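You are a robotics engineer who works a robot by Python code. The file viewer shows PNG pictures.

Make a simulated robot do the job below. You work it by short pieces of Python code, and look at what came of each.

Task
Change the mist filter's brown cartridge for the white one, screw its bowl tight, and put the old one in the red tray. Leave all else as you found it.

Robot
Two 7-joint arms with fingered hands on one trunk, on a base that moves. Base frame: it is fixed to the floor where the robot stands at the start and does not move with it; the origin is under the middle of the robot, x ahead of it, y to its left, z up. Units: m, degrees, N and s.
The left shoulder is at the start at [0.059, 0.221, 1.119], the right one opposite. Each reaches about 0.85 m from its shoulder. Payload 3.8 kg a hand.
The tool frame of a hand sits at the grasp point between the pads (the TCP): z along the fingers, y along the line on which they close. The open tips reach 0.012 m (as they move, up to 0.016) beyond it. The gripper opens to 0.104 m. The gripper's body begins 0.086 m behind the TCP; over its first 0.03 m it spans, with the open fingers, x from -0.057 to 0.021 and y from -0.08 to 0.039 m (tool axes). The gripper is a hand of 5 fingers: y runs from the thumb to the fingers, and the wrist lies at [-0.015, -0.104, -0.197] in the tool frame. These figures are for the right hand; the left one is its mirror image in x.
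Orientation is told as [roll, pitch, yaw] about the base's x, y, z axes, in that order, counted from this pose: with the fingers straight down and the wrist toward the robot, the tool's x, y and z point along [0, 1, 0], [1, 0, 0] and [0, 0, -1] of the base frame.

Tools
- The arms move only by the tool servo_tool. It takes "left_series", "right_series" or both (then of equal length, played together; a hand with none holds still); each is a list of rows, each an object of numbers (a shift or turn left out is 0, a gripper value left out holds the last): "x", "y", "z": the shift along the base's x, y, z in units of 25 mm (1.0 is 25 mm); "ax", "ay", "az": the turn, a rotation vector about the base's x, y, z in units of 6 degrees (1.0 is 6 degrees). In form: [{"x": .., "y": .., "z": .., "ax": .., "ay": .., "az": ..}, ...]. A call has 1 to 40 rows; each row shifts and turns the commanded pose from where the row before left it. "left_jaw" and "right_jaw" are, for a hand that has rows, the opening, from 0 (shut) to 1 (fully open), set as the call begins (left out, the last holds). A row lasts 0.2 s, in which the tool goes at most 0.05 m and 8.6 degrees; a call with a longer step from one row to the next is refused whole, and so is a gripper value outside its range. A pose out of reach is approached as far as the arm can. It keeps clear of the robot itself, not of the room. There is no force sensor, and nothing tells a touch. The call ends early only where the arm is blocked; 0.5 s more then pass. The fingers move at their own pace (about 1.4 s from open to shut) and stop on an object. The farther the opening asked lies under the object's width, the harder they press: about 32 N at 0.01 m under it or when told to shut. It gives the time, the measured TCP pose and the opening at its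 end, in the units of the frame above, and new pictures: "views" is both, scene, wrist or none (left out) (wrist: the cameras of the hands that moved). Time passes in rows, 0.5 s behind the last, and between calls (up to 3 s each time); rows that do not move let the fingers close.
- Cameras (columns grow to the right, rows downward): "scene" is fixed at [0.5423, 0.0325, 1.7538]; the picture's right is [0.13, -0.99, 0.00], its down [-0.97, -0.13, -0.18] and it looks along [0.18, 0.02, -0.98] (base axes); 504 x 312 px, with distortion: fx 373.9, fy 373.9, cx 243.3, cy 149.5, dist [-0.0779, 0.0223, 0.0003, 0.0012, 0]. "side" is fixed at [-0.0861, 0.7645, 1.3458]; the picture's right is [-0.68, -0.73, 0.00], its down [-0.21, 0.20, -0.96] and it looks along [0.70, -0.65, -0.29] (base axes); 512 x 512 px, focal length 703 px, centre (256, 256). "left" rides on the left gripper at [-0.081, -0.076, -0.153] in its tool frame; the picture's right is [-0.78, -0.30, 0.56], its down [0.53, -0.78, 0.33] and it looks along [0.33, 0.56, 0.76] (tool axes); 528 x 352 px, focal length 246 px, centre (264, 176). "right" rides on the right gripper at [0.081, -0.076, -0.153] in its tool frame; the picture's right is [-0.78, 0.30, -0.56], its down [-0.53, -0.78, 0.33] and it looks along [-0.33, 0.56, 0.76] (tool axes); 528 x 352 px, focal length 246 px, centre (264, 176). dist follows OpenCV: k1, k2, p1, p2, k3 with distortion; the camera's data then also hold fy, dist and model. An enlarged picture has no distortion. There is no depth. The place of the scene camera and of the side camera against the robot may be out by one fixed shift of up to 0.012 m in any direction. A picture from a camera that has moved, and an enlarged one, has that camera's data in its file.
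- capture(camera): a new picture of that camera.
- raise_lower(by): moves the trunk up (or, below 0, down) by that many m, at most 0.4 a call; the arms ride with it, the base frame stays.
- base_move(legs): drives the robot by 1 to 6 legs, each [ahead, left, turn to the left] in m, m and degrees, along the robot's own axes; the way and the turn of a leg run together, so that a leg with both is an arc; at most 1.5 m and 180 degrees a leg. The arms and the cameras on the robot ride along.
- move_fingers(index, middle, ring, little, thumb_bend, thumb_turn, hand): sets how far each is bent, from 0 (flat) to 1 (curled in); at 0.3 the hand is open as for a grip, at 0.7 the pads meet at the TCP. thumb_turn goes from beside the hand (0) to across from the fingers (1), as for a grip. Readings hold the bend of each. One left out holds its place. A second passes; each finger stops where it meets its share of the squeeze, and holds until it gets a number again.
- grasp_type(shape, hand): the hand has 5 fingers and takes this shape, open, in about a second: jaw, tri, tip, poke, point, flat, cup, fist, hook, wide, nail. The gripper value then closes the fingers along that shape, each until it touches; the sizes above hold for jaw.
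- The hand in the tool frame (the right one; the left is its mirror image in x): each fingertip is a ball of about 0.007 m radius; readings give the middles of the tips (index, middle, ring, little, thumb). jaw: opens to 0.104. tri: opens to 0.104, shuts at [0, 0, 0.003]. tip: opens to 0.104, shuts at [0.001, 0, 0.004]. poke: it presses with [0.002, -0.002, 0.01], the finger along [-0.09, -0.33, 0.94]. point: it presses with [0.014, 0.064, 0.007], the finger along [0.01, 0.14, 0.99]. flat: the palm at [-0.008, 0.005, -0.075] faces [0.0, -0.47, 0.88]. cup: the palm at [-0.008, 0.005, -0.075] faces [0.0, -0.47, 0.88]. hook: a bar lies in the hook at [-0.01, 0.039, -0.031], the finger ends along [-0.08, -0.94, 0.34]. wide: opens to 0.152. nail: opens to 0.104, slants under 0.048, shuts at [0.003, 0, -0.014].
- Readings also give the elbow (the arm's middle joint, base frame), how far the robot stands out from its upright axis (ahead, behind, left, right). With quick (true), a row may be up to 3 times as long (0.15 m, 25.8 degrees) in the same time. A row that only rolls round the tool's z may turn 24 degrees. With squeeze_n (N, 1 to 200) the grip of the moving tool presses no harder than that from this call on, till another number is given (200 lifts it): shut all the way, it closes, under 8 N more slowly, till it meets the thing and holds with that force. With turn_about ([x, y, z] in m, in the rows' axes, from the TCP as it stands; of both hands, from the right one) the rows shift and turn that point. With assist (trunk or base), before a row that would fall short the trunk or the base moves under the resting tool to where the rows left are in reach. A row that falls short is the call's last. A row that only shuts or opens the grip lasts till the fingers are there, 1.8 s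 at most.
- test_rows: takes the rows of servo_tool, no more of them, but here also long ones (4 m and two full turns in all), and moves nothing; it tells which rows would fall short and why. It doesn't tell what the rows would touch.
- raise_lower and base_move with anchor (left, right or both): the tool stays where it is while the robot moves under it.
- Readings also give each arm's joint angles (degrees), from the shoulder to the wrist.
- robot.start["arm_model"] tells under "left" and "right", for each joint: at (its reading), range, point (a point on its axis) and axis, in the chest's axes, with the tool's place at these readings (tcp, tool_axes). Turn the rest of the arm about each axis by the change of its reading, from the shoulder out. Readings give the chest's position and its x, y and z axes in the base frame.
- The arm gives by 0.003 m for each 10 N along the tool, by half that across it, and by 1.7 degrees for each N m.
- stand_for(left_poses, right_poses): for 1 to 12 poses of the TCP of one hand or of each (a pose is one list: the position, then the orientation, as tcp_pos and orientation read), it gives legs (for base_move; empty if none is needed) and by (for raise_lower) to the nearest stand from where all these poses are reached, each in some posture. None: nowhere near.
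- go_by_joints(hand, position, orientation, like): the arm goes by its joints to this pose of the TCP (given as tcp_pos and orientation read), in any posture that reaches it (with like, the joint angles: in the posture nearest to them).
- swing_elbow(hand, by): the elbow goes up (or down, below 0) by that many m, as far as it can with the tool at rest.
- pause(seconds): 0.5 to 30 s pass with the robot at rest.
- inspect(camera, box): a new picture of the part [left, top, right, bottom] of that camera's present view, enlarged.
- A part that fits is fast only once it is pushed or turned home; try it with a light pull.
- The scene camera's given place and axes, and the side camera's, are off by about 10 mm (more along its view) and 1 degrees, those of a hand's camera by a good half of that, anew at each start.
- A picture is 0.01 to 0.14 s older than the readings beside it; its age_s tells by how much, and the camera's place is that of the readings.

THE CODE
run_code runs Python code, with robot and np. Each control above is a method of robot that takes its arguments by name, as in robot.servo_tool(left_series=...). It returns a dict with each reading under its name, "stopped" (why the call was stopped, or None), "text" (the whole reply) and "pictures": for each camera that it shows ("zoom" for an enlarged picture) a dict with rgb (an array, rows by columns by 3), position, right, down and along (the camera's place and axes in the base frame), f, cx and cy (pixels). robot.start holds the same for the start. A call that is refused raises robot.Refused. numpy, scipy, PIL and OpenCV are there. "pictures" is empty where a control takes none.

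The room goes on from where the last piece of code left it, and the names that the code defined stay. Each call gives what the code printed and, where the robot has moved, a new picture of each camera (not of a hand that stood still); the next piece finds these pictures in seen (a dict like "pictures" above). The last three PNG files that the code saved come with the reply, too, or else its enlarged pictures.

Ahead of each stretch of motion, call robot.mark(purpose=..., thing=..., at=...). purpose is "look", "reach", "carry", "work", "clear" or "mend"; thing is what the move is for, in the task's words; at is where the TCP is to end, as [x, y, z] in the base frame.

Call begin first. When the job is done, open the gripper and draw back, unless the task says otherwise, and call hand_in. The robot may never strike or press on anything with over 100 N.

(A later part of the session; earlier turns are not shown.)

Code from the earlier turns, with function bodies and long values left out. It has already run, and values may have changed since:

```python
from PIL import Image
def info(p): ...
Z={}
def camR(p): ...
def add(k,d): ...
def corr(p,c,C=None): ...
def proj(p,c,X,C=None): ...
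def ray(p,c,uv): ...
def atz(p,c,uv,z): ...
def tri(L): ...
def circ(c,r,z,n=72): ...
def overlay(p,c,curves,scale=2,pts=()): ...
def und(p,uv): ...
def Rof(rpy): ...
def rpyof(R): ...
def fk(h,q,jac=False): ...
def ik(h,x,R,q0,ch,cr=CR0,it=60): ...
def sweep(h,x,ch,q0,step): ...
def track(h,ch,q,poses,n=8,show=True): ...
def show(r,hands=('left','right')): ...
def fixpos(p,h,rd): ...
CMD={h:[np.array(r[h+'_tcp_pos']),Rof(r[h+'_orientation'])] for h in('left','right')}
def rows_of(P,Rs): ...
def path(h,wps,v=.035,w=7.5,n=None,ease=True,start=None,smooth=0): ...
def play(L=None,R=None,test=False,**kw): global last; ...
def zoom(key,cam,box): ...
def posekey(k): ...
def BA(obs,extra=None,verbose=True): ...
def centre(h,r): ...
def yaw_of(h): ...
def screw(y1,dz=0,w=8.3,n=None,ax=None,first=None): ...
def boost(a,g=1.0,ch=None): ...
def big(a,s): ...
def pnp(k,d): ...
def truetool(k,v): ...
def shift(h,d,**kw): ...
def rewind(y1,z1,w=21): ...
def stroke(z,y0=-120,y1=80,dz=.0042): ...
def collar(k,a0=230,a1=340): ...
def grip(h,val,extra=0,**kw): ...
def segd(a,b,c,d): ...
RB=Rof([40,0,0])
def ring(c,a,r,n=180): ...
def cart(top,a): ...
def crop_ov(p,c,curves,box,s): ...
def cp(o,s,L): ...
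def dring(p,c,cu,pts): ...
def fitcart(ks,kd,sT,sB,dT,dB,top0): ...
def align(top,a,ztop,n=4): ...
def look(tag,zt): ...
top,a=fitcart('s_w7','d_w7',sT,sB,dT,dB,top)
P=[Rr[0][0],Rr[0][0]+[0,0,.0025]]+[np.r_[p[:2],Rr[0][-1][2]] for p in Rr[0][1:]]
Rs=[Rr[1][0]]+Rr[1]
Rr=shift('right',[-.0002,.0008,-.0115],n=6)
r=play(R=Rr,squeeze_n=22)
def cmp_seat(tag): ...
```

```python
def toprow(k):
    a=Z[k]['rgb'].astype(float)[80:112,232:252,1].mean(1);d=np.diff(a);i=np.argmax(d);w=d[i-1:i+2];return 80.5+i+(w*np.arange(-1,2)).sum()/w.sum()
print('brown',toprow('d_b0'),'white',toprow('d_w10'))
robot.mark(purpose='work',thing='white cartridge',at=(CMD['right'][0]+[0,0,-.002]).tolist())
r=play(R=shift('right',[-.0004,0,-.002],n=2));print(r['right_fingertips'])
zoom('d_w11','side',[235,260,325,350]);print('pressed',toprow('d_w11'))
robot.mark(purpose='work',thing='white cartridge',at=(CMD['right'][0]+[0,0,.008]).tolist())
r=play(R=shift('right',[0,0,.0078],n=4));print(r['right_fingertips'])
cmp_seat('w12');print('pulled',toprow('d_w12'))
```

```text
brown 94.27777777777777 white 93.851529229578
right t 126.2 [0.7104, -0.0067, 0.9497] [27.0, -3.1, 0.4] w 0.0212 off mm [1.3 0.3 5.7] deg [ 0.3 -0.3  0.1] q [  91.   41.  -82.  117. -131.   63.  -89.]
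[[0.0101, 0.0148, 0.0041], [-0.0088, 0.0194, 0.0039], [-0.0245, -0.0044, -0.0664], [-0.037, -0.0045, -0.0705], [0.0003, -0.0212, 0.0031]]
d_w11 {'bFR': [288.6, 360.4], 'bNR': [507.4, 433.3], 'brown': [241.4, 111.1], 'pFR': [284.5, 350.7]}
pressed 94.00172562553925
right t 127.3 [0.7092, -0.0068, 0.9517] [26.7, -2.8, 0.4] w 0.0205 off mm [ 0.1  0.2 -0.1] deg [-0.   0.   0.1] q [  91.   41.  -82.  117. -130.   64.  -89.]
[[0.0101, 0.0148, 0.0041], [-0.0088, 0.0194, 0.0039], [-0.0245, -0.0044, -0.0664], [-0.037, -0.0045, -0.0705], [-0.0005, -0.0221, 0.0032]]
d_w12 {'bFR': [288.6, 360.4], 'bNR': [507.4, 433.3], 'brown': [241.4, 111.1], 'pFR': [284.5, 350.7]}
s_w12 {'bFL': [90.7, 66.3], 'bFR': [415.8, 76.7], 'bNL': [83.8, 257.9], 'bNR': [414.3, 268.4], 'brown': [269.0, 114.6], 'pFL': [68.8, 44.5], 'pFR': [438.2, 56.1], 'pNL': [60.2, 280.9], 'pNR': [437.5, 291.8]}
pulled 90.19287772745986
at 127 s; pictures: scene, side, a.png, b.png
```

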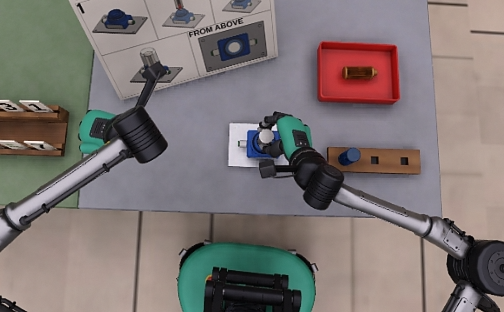

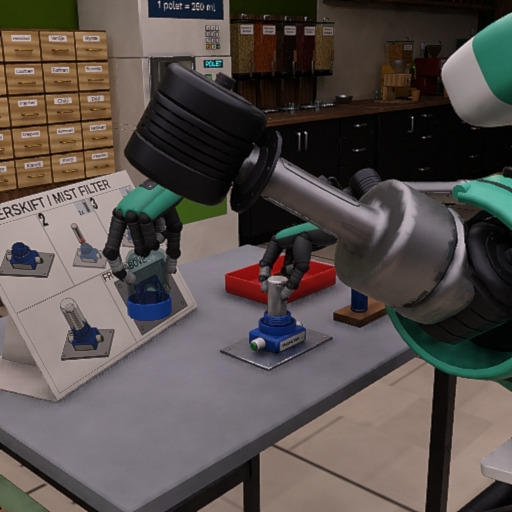

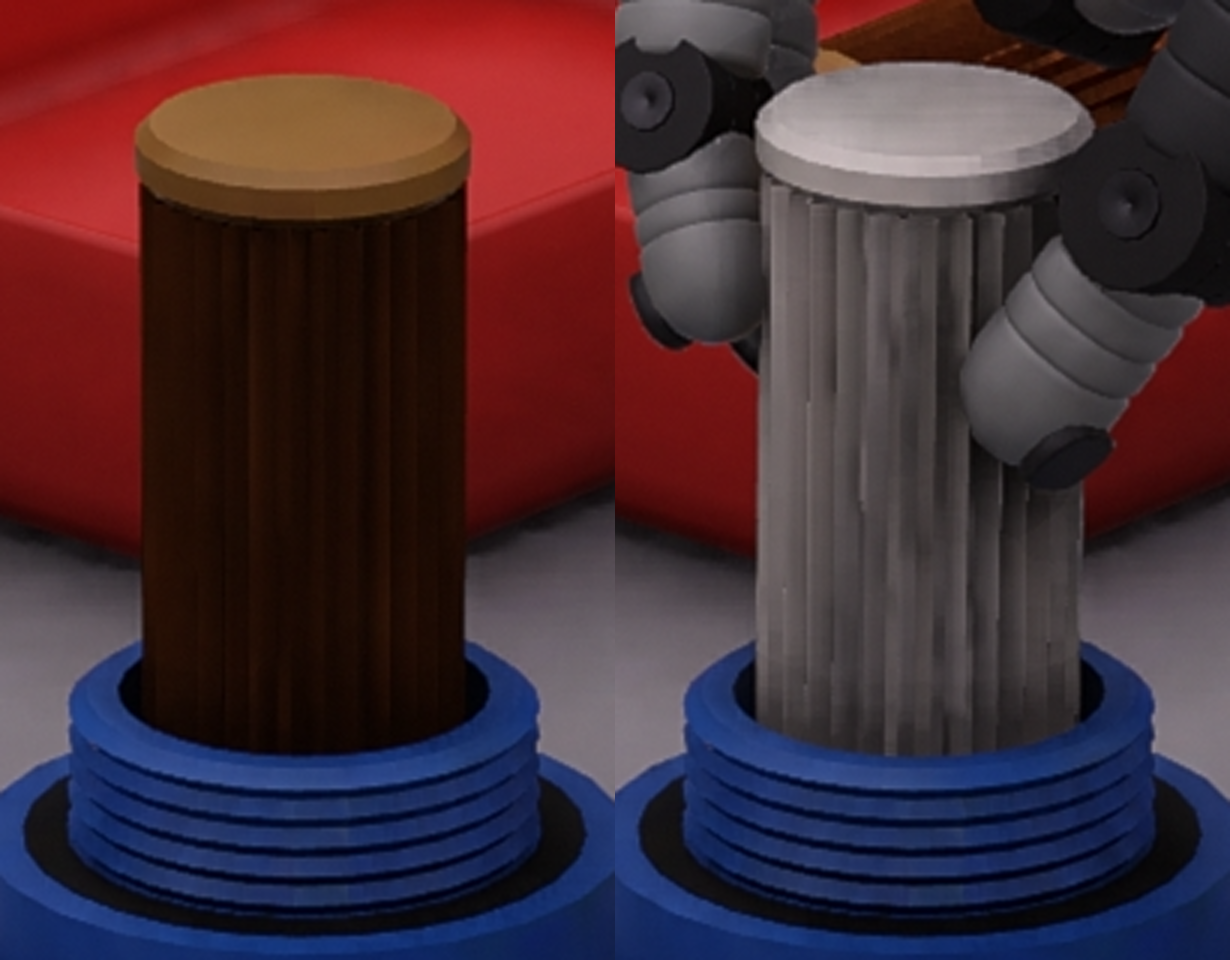

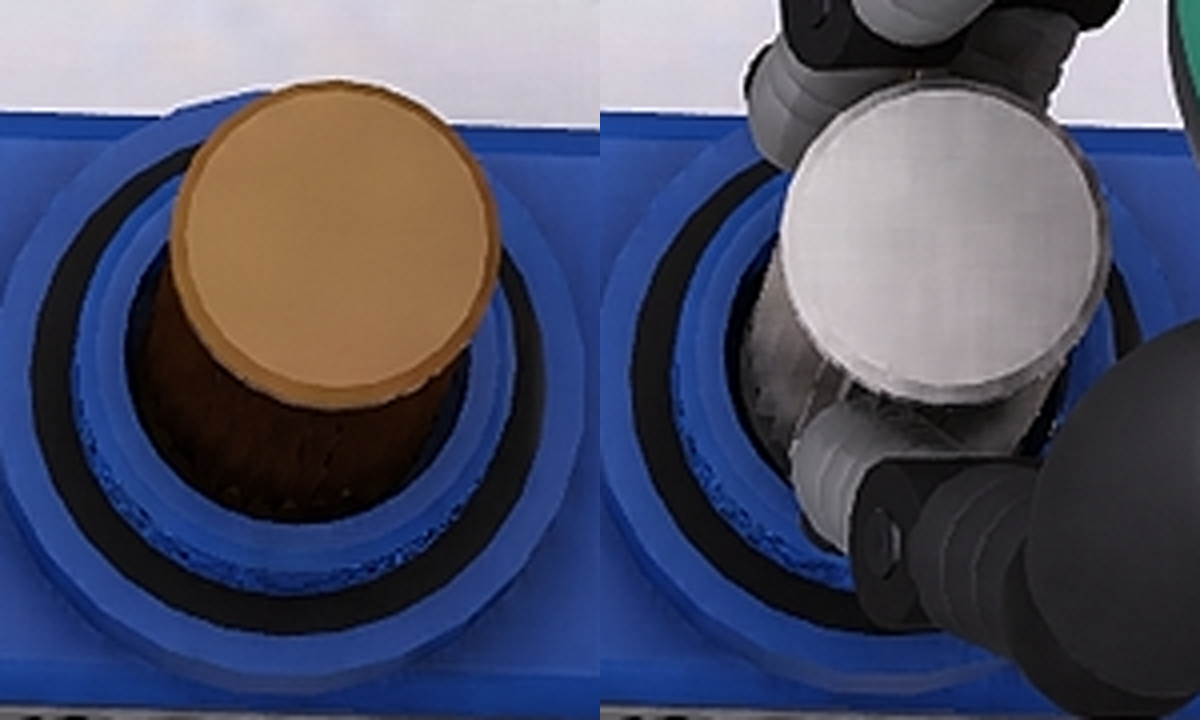

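```python
def toprow(k,a0=30,a1=112):
    a=Z[k]['rgb'].astype(float)[a0:a1,232:252,2].mean(1);d=np.diff(a);i=np.argmax(d);w=d[i-1:i+2];return a0+.5+i+(w*np.arange(-1,2)).sum()/w.sum()
MMPX=1.165/4001/np.cos(np.radians(18.5))*1000
def toprow_g(k):
    a=Z[k]['rgb'].astype(float)[80:112,232:252,1].mean(1);d=np.diff(a);i=np.argmax(d);w=d[i-1:i+2];return 80.5+i+(w*np.arange(-1,2)).sum()/w.sum()
print('brown free/gripped',toprow_g('d_b0'),toprow_g('d_b1'),'white',toprow('d_w11'),toprow('d_w12'),MMPX)
robot.mark(purpose='work',thing='white cartridge',at=(CMD['right'][0]+[0,0,.002]).tolist())
r=play(R=shift('right',[0,0,.002],n=2),squeeze_n=12);print(r['right_fingertips'])
cmp_seat('w13');print('rise mm',(toprow('d_w11')-toprow('d_w13'))*MMPX)
```

```text
brown free/gripped 94.27777777777777 93.27003942181341 white 93.85311572700297 90.18609523809523 0.3070441237019054
right t 128.2 [0.7106, -0.006, 0.954] [26.8, -2.9, 0.4] w 0.0205 off mm [1.5 1.  0.2] deg [ 0.1 -0.1  0.1] q [  91.   40.  -82.  117. -130.   64.  -89.]
[[0.0092, 0.0142, 0.0043], [-0.0093, 0.0173, 0.0034], [-0.0245, -0.0044, -0.0664], [-0.037, -0.0045, -0.0705], [-0.0011, -0.0226, 0.0028]]
d_w13 {'bFR': [288.6, 360.4], 'bNR': [507.4, 433.3], 'brown': [241.4, 111.1], 'pFR': [284.5, 350.7]}
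s_w13 {'bFL': [90.7, 66.3], 'bFR': [415.8, 76.7], 'bNL': [83.8, 257.9], 'bNR': [414.3, 268.4], 'brown': [269.0, 114.6], 'pFL': [68.8, 44.5], 'pFR': [438.2, 56.1], 'pNL': [60.2, 280.9], 'pNR': [437.5, 291.8]}
rise mm 2.851970883183916
at 128 s; pictures: scene, side, a.png, b.png
```

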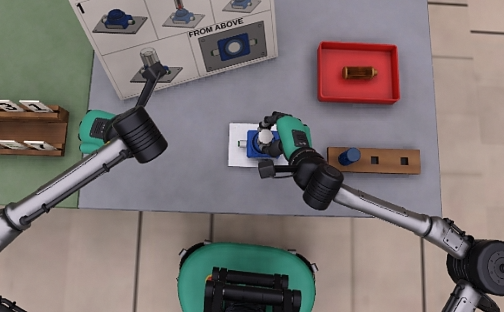

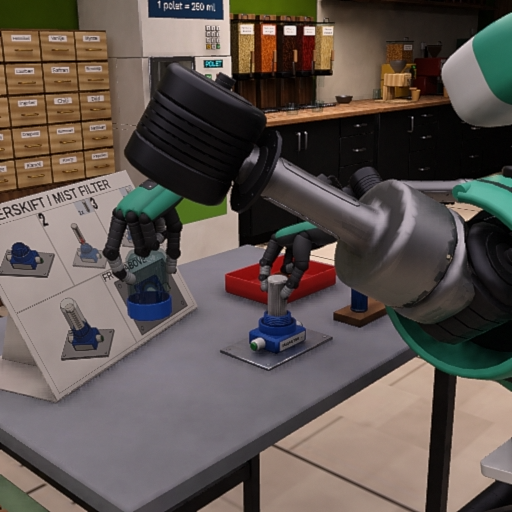

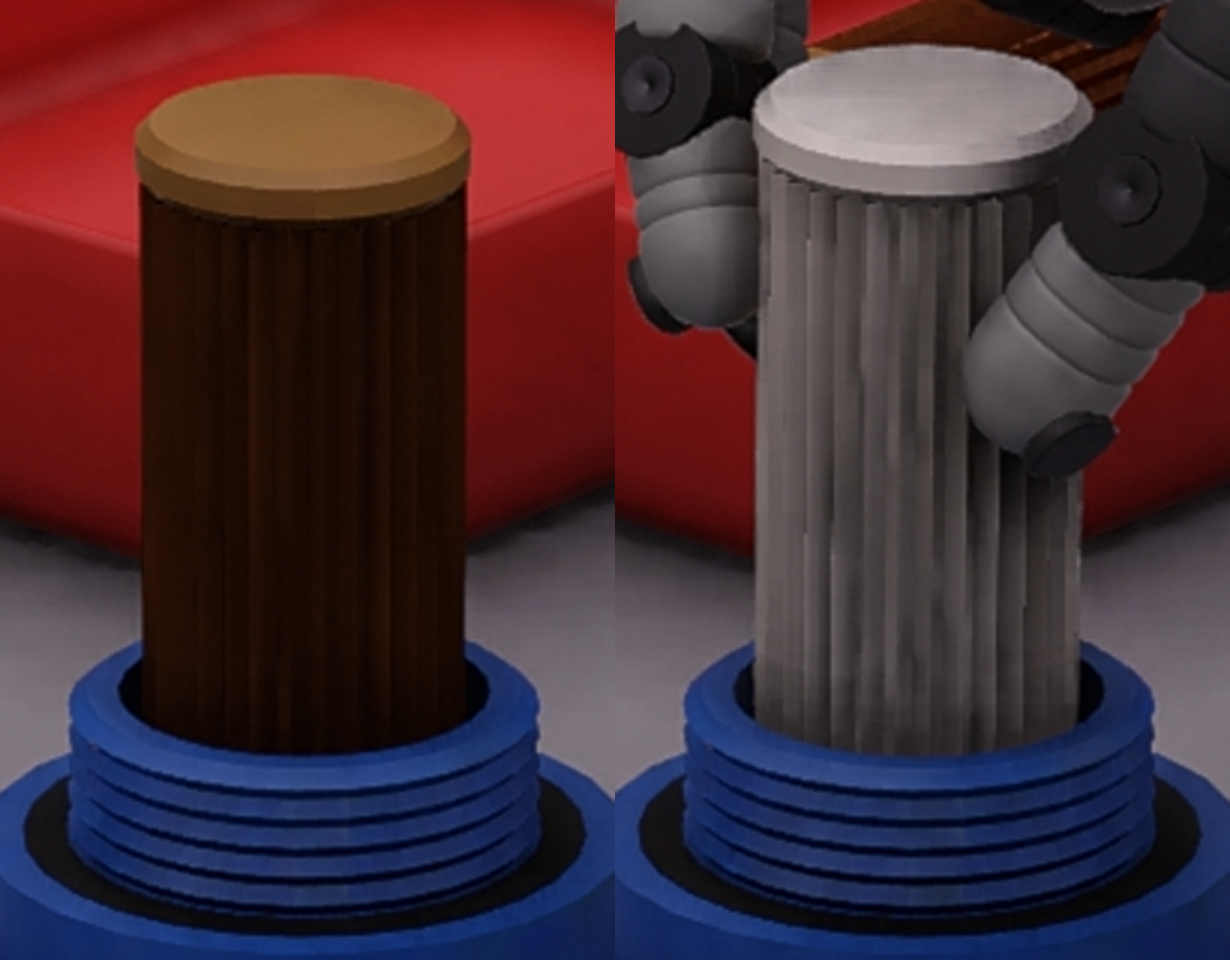

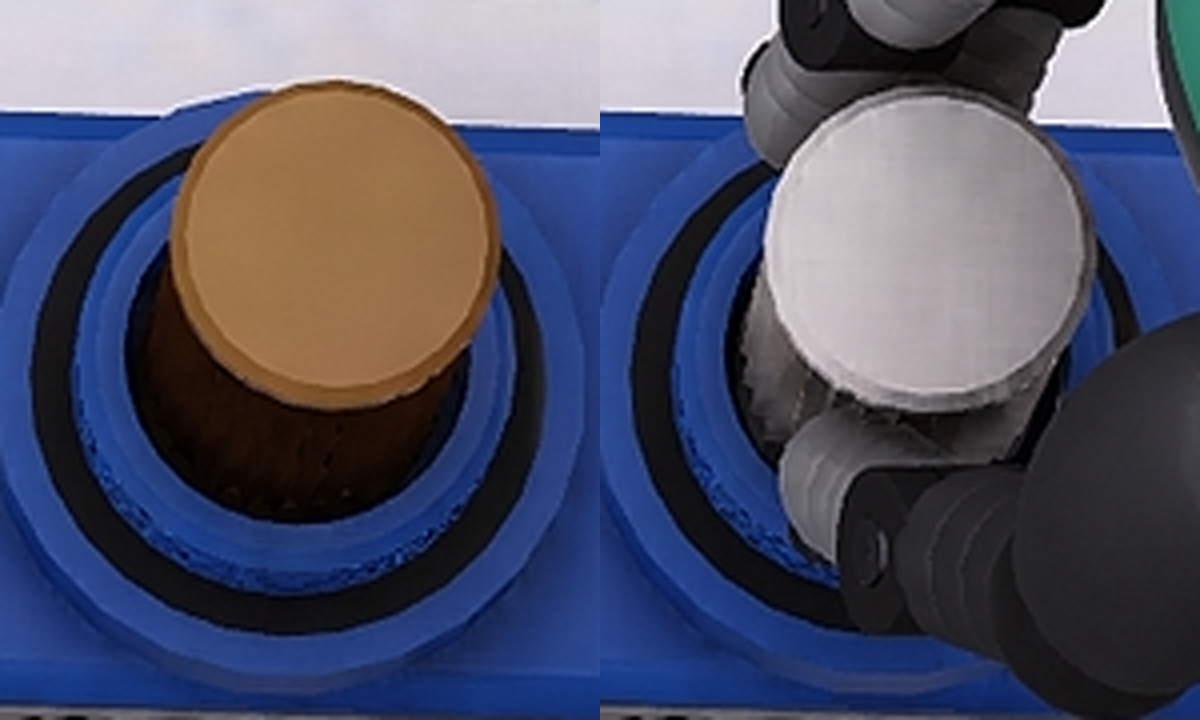

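```python
Rr=shift('right',[.0004,-.0002,.012],n=4)
robot.mark(purpose='work',thing='white cartridge',at=Rr[0][-1].tolist())
r=play(R=Rr);print(r['right_fingertips'])
look('w14',.9823)
```

```text
right t 129.4 [0.7087, -0.0045, 0.9656] [26.8, -2.9, 0.4] w 0.0218 off mm [-0.8  2.7 -0.2] deg [ 0.1 -0.1  0.1] q [  92.   40.  -81.  117. -129.   65.  -90.]
[[0.0089, 0.0133, 0.0039], [-0.0089, 0.0179, 0.0033], [-0.0245, -0.0044, -0.0664], [-0.037, -0.0045, -0.0705], [0.0002, -0.0229, 0.0031]]
d_w14 {'bFR': [295.5, 426.7], 'bNR': [492.5, 492.4], 'brown': [253.1, 202.4], 'pFR': [291.9, 418.1]}
s_w14 {'bFL': [90.7, 82.5], 'bFR': [415.8, 92.9], 'bNL': [83.8, 274.1], 'bNR': [414.3, 284.6], 'brown': [269.0, 130.8], 'pFL': [68.8, 60.7], 'pFR': [438.2, 72.3], 'pNL': [60.2, 297.1], 'pNR': [437.5, 308.0]}
at 129 s; pictures: scene, right, side, a.png, b.png
```

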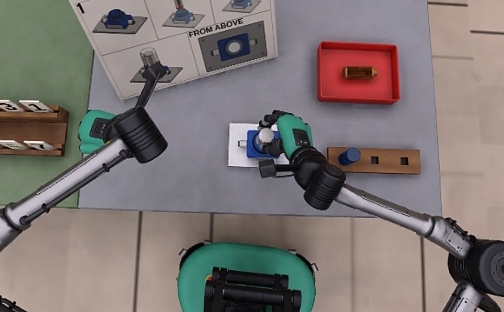

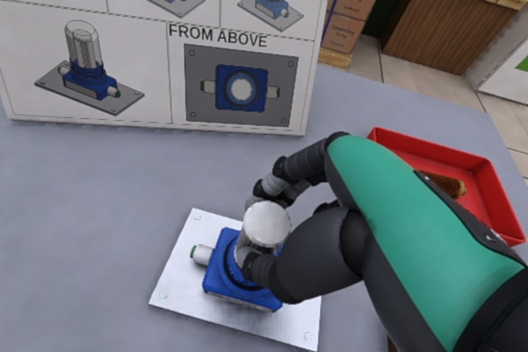

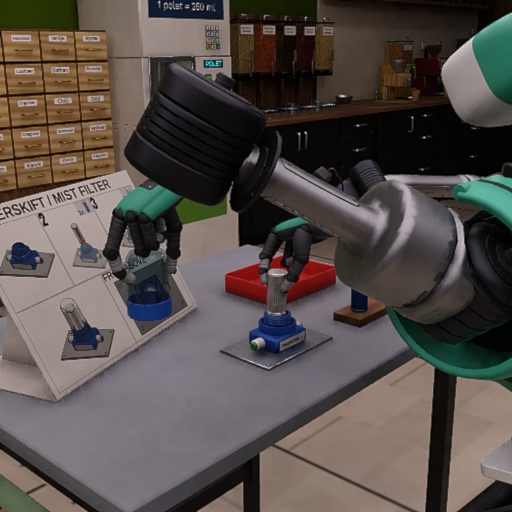

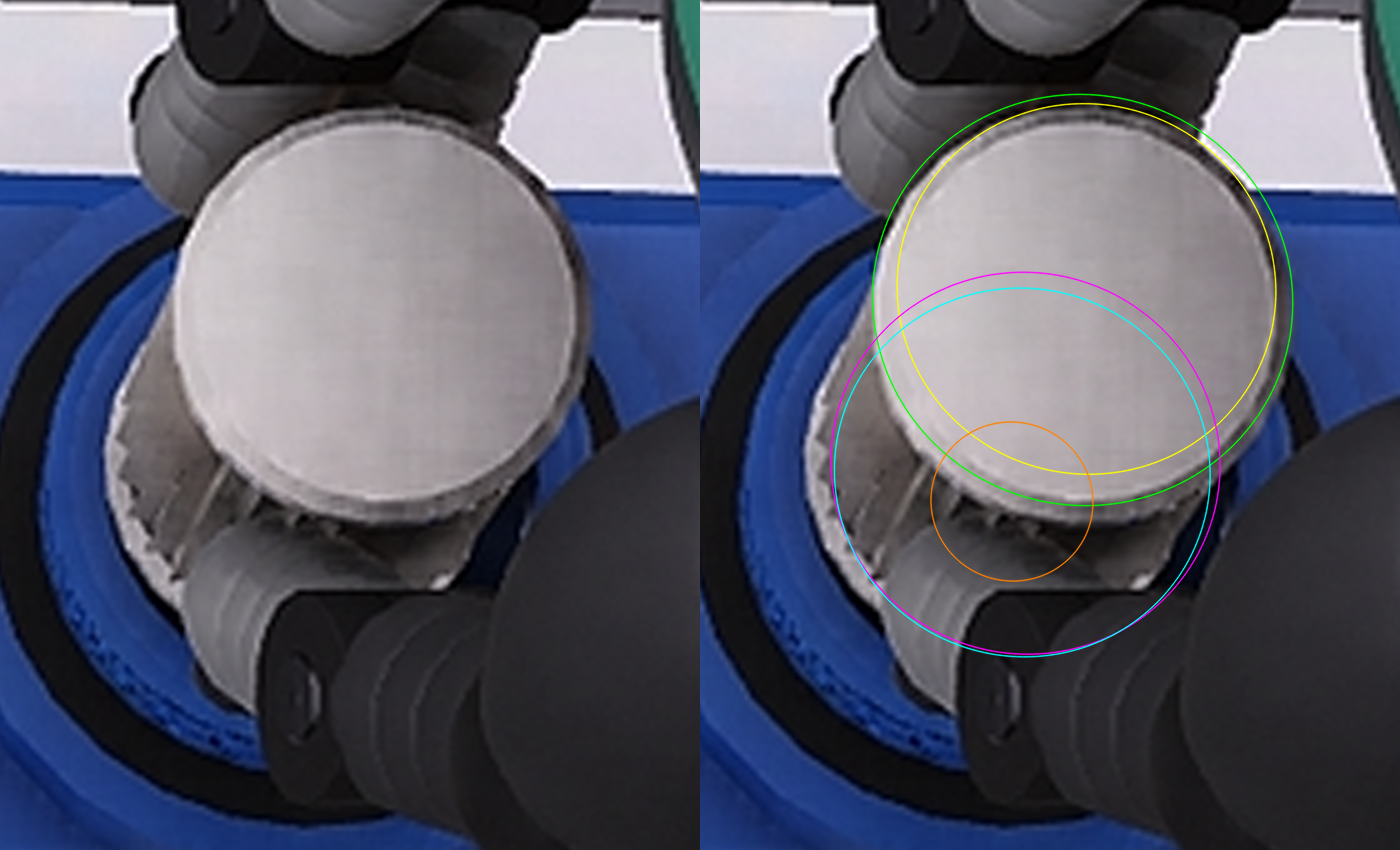

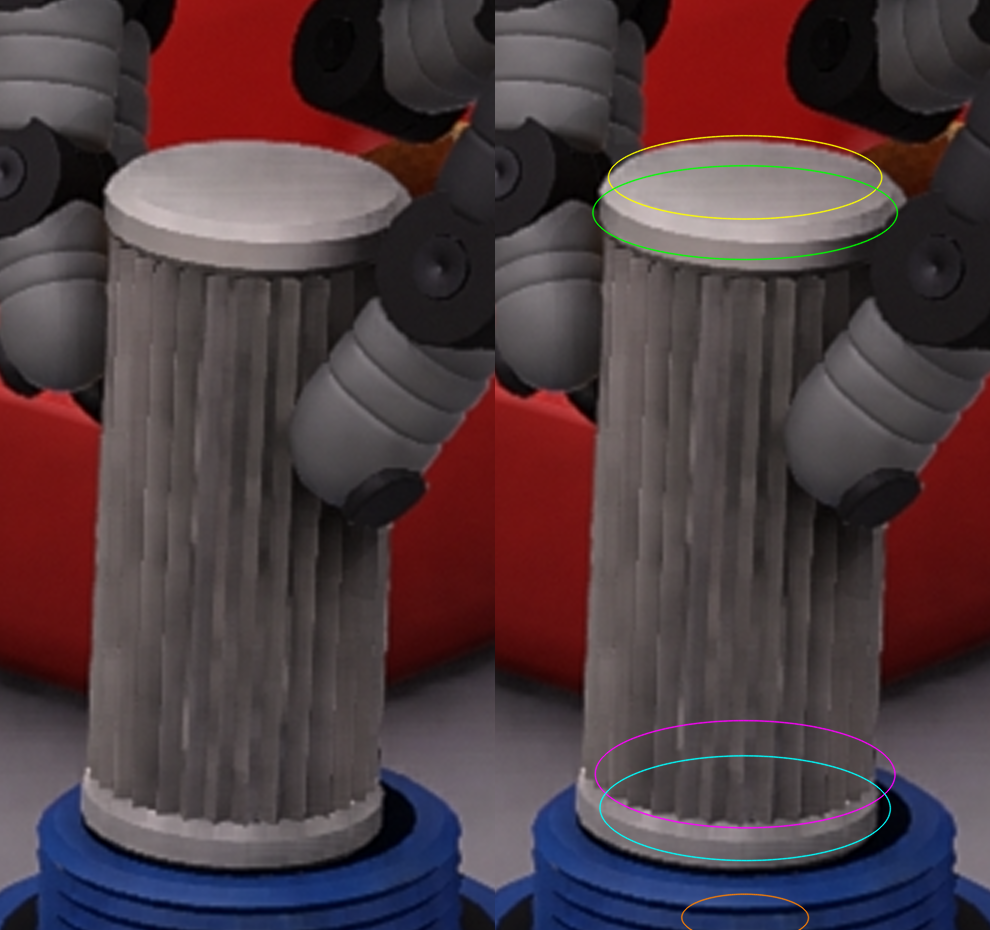

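```python
sT=cp((195,65),5,[(173,310),(198,210),(272,135),(380,105),(490,128),(563,205),(593,315),(567,415),(488,497),(385,525),(272,495),(198,415)])
sB=cp((195,65),5,[(105,465),(118,395),(115,520),(145,575),(178,610),(447,585)])
dT,dB=cp((170,100),3,[(258,206),(232,803)])
top,a=fitcart('s_w14','d_w14',sT,sB,dT,dB,top)
Rr=align(top,a,top[2]+.0005,n=3);print(Rr[0][-1],rpyof(Rr[1][-1]))
robot.mark(purpose='work',thing='white cartridge',at=Rr[0][-1].tolist())
r=play(R=Rr);print(r['right_fingertips'])
look('w15',top[2]+.0005)
```

```text
res [-0.5 -0.2 -0.3 -0.1  1.2  0.2 -0.3 -0.5  0.   0.4  0.8  0.2 -0.1 -0.8
  0.   0.1  0.3 -0.4  0.3  0.7  0.2 -1. ]
top [ 0.707  -0.0105  0.9815] tilt deg [-1.5717 -1.8473] r 0.016672178198541797 base [ 0.709  -0.0082  0.9085] tip [ 0.7094 -0.0078  0.8955]
[ 0.7104 -0.0075  0.9661] [24.8718 -1.2272  0.3765]
right t 130.3 [0.7109, -0.0084, 0.966] [24.9, -1.2, 0.4] w 0.0225 off mm [ 0.5 -0.9 -0.1] deg [0. 0. 0.] q [  94.   39.  -81.  115. -126.   67.  -92.]
[[0.0089, 0.0133, 0.0039], [-0.0084, 0.0179, 0.0043], [-0.0245, -0.0044, -0.0664], [-0.037, -0.0045, -0.0705], [0.0002, -0.0229, 0.0031]]
d_w15 {'bFR': [295.5, 426.7], 'bNR': [492.5, 492.4], 'brown': [253.1, 202.4], 'pFR': [291.9, 418.1]}
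s_w15 {'bFL': [90.7, 82.5], 'bFR': [415.8, 92.9], 'bNL': [83.8, 274.1], 'bNR': [414.3, 284.6], 'brown': [269.0, 130.8], 'pFL': [68.8, 60.7], 'pFR': [438.2, 72.3], 'pNL': [60.2, 297.1], 'pNR': [437.5, 308.0]}
at 130 s; pictures: scene, side, a.png, b.png
```

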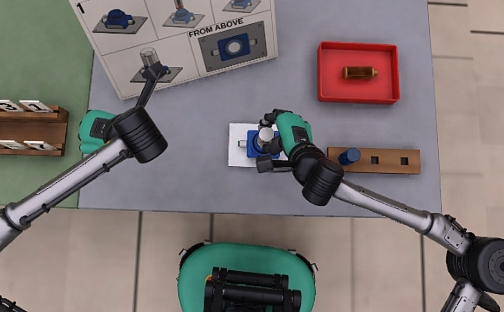

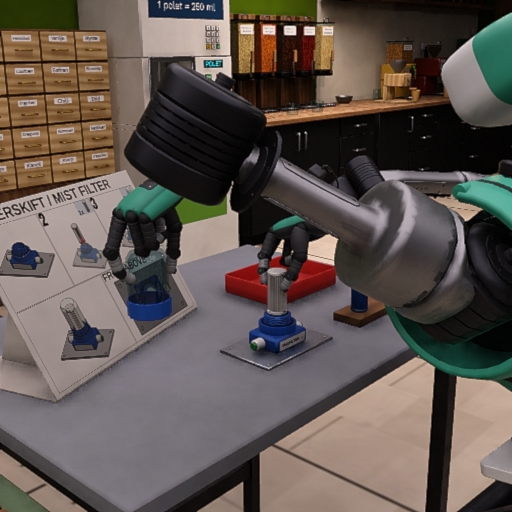

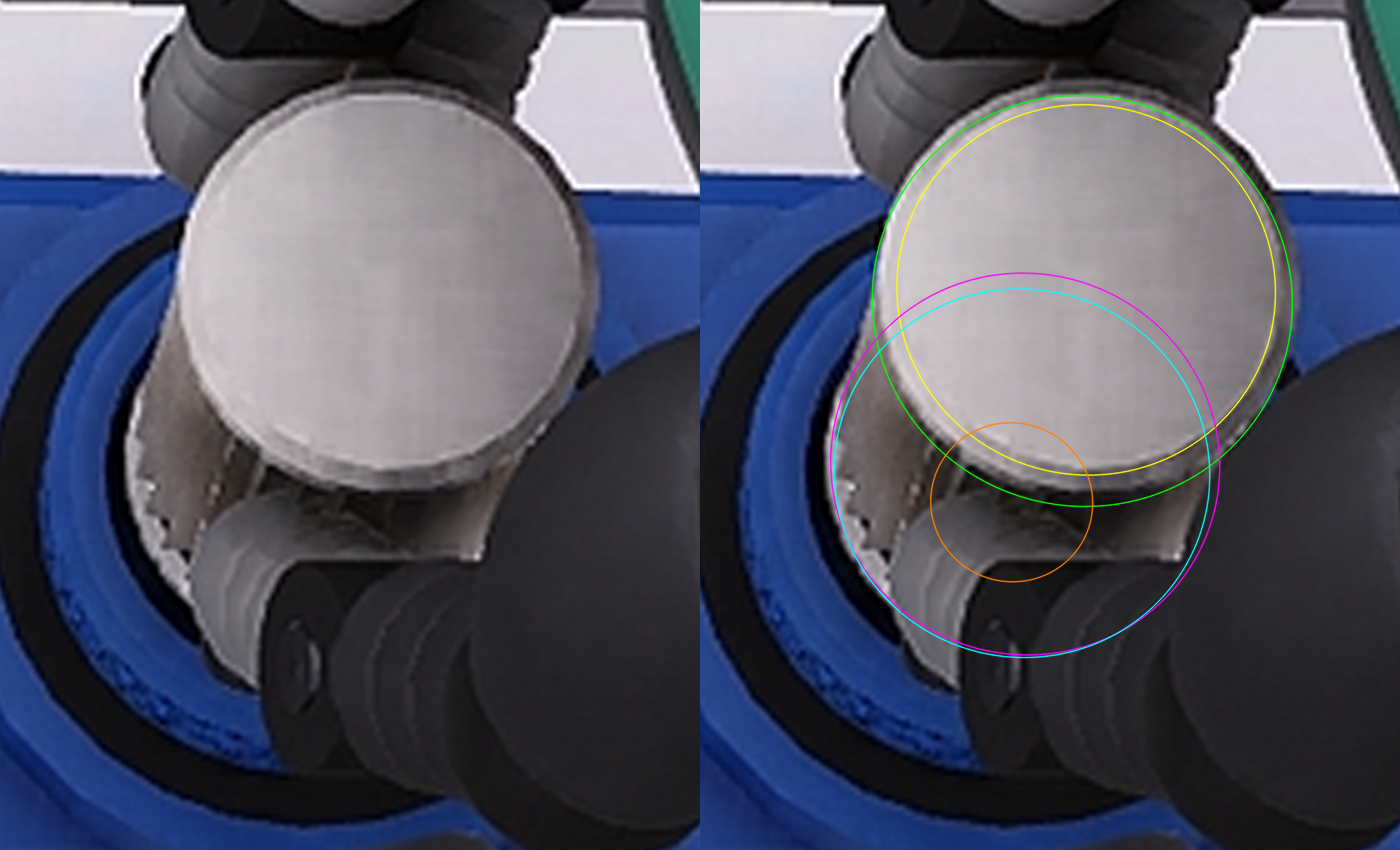

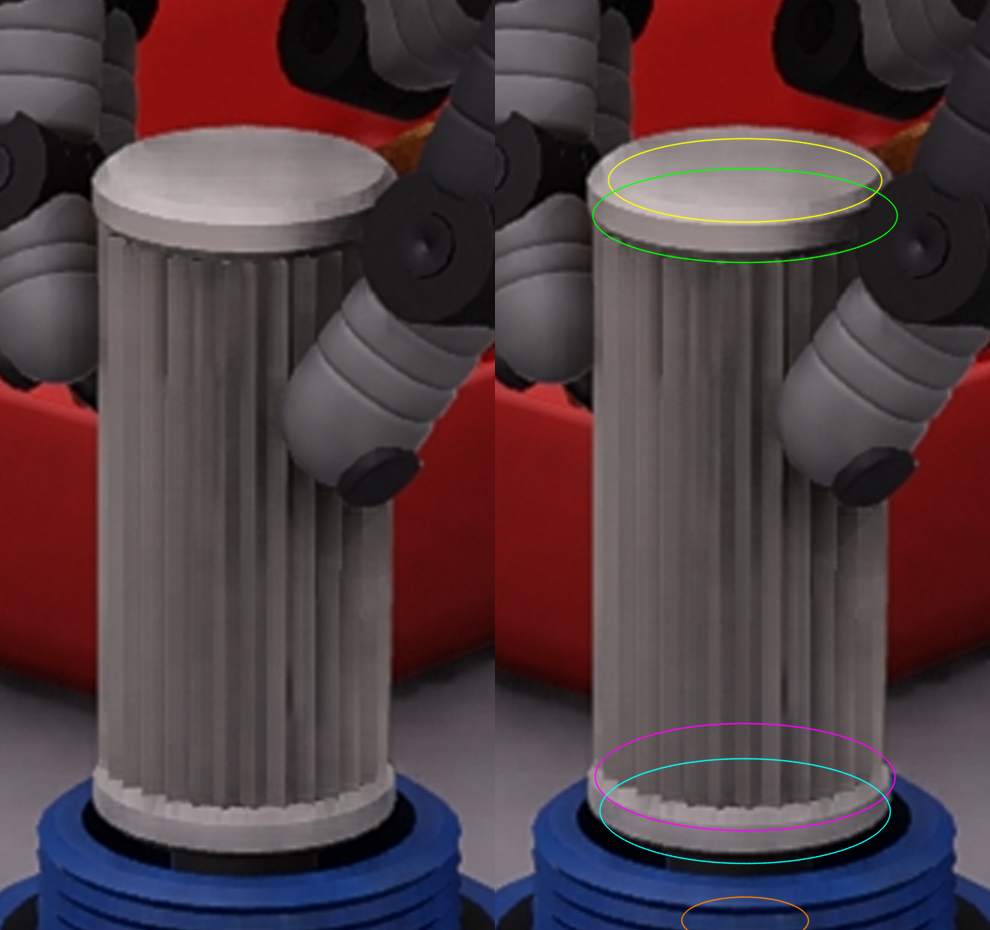

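```python
robot.mark(purpose='work',thing='white cartridge',at=(CMD['right'][0]+[-.0007,.0002,-.0153]).tolist())
r=play(R=shift('right',[-.0007,.0002,-.012],n=4));print(r['right_fingertips'])
zoom('d_w16','side',[235,260,325,350]);h16=(toprow('d_w11')-toprow('d_w16'))*MMPX;print('above seat mm',h16)
assert h16<5
ZN=CMD['right'][0][2]-h16/1000;print('neutral z',ZN)
r=play(R=path('right',[(np.r_[CMD['right'][0][:2],ZN-.010],CMD['right'][1])],n=7),squeeze_n=30);print(r['right_fingertips'])
cmp_seat('w17');print('above seat mm',(toprow('d_w11')-toprow('d_w17'))*MMPX)
```

```text
right t 131.4 [0.7105, -0.0084, 0.9552] [24.9, -1.2, 0.4] w 0.0225 off mm [ 0.8 -1.1  1.1] deg [0. 0. 0.] q [  93.   39.  -82.  115. -127.   65.  -90.]
[[0.0089, 0.0133, 0.0039], [-0.0084, 0.0179, 0.0043], [-0.0245, -0.0044, -0.0664], [-0.037, -0.0045, -0.0705], [0.0002, -0.0229, 0.0031]]
d_w16 {'bFR': [288.6, 360.4], 'bNR': [507.4, 433.3], 'brown': [241.4, 111.1], 'pFR': [284.5, 350.7]}
above seat mm 3.6972219012386076
neutral z 0.9504180761702824
right t 133.3 [0.7106, -0.0061, 0.9471] [25.2, -1.7, 0.5] w 0.0192 off mm [0.9 1.2 6.7] deg [ 0.3 -0.5  0.1] q [  92.   39.  -83.  115. -129.   64.  -90.]
[[0.0097, 0.0126, 0.0043], [-0.0118, 0.0175, 0.0011], [-0.0245, -0.0044, -0.0664], [-0.037, -0.0045, -0.0705], [0.0043, -0.0204, 0.0022]]
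d_w17 {'bFR': [288.6, 360.4], 'bNR': [507.4, 433.3], 'brown': [241.4, 111.1], 'pFR': [284.5, 350.7]}
s_w17 {'bFL': [90.7, 66.3], 'bFR': [415.8, 76.7], 'bNL': [83.8, 257.9], 'bNR': [414.3, 268.4], 'brown': [269.0, 114.6], 'pFL': [68.8, 44.5], 'pFR': [438.2, 56.1], 'pNL': [60.2, 280.9], 'pNR': [437.5, 291.8]}
above seat mm -0.07647587955584126
at 133 s; pictures: scene, right, side, a.png, b.png
```

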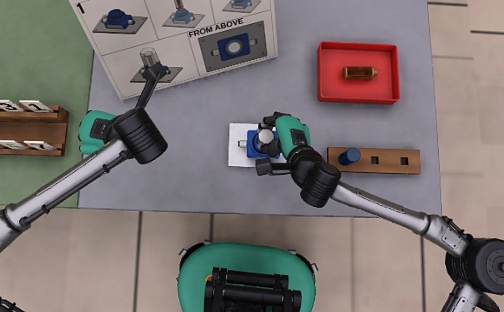

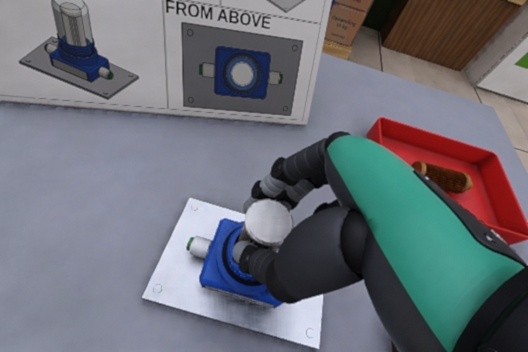

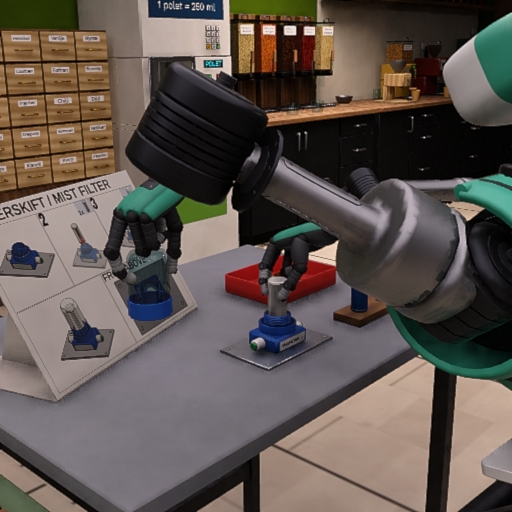

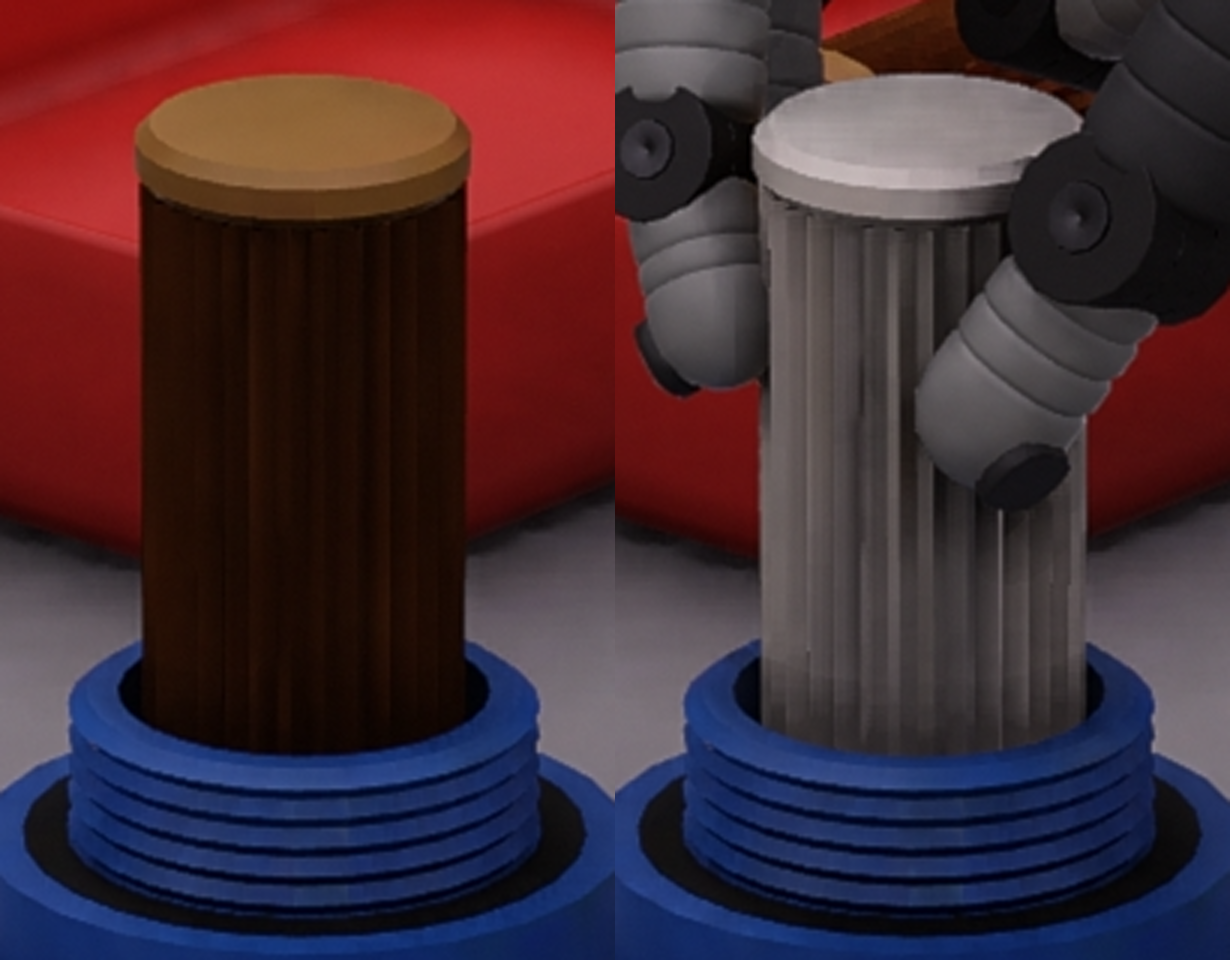

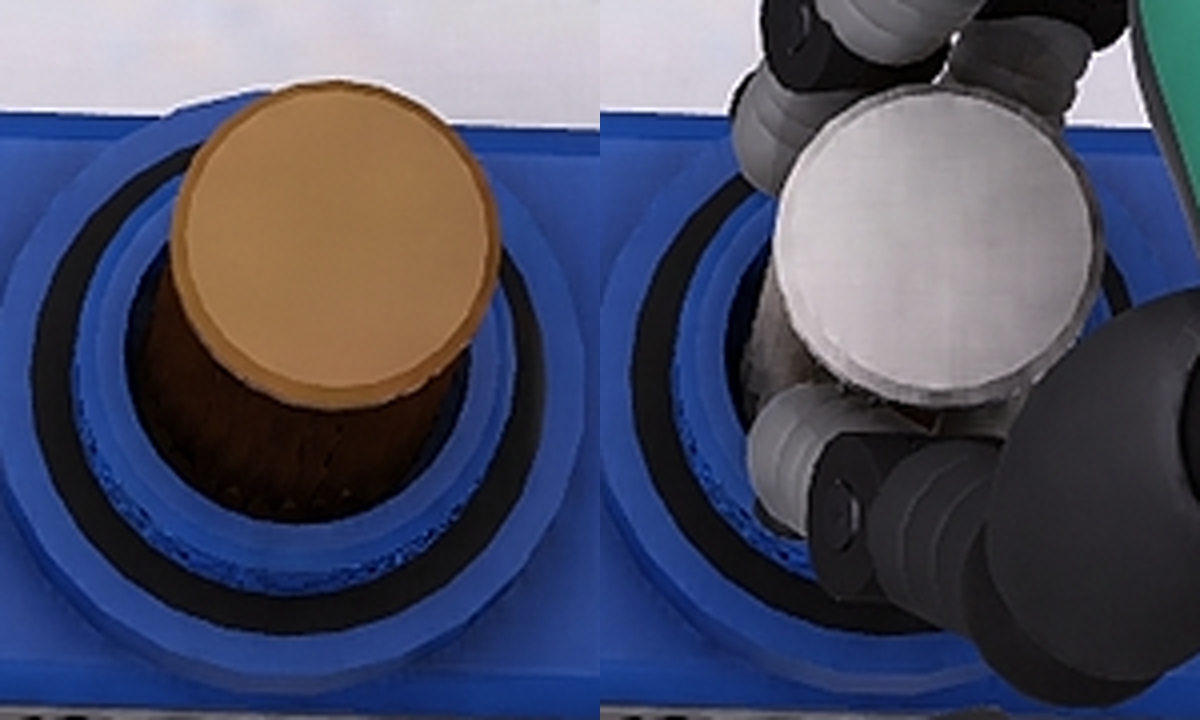

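```python
RW=np.array([.64,-.215,1.04])
robot.mark(purpose='clear',thing='white cartridge',at=RW.tolist())
p0,Rr0=CMD['right']
P=[p0,p0+[0,0,.002],p0+[0,0,.004]]+[p0+[0,0,.005]]*3
r=play(R=(P,[Rr0]*len(P)),right_jaw=.62,squeeze_n=200);print(r['right_fingertips'])
assert r['right_width']>.05
p0=CMD['right'][0]
Rr=path('right',[(p0-Rr0@[0,0,.05],Rr0),(p0-Rr0@[0,0,.09]+[-.005,-.04,0],Rof([32,0,0])),(RW,RB)],v=.04,smooth=1)
t=play(R=Rr,test=True)['text'];assert t.startswith('every'),t
r=play(R=Rr)
cmp_seat('w18');print('above seat mm',(toprow('d_w11')-toprow('d_w18'))*MMPX, toprow_g('d_w18'),toprow_g('d_b0'))
```

```text
right t 134.7 [0.71, -0.0051, 0.9457] [25.0, -1.0, 0.5] w 0.0628 off mm [0.3 2.2 0.3] deg [0.1 0.2 0.1] q [  92.   39.  -83.  115. -128.   65.  -90.]
[[0.0092, 0.0388, 0.0047], [-0.0089, 0.0412, 0.0041], [-0.025, -0.0088, -0.0583], [-0.0376, -0.0079, -0.063], [0.0, -0.0399, 0.0026]]
right t 136.8 [0.6404, -0.2148, 1.0415] [40.1, -0.3, 0.0] w 0.064 off mm [0.4 0.2 1.5] deg [ 0.1 -0.3  0. ] q [  88.   91.  -67.  131.  -83.   46. -125.]
d_w18 {'bFR': [288.6, 360.4], 'bNR': [507.4, 433.3], 'brown': [241.4, 111.1], 'pFR': [284.5, 350.7]}
s_w18 {'bFL': [90.7, 66.3], 'bFR': [415.8, 76.7], 'bNL': [83.8, 257.9], 'bNR': [414.3, 268.4], 'brown': [269.0, 114.6], 'pFL': [68.8, 44.5], 'pFR': [438.2, 56.1], 'pNL': [60.2, 280.9], 'pNR': [437.5, 291.8]}
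above seat mm -0.04078341746191482 93.98797156916348 94.27777777777777
at 137 s; pictures: scene, right, side, a.png, b.png
```

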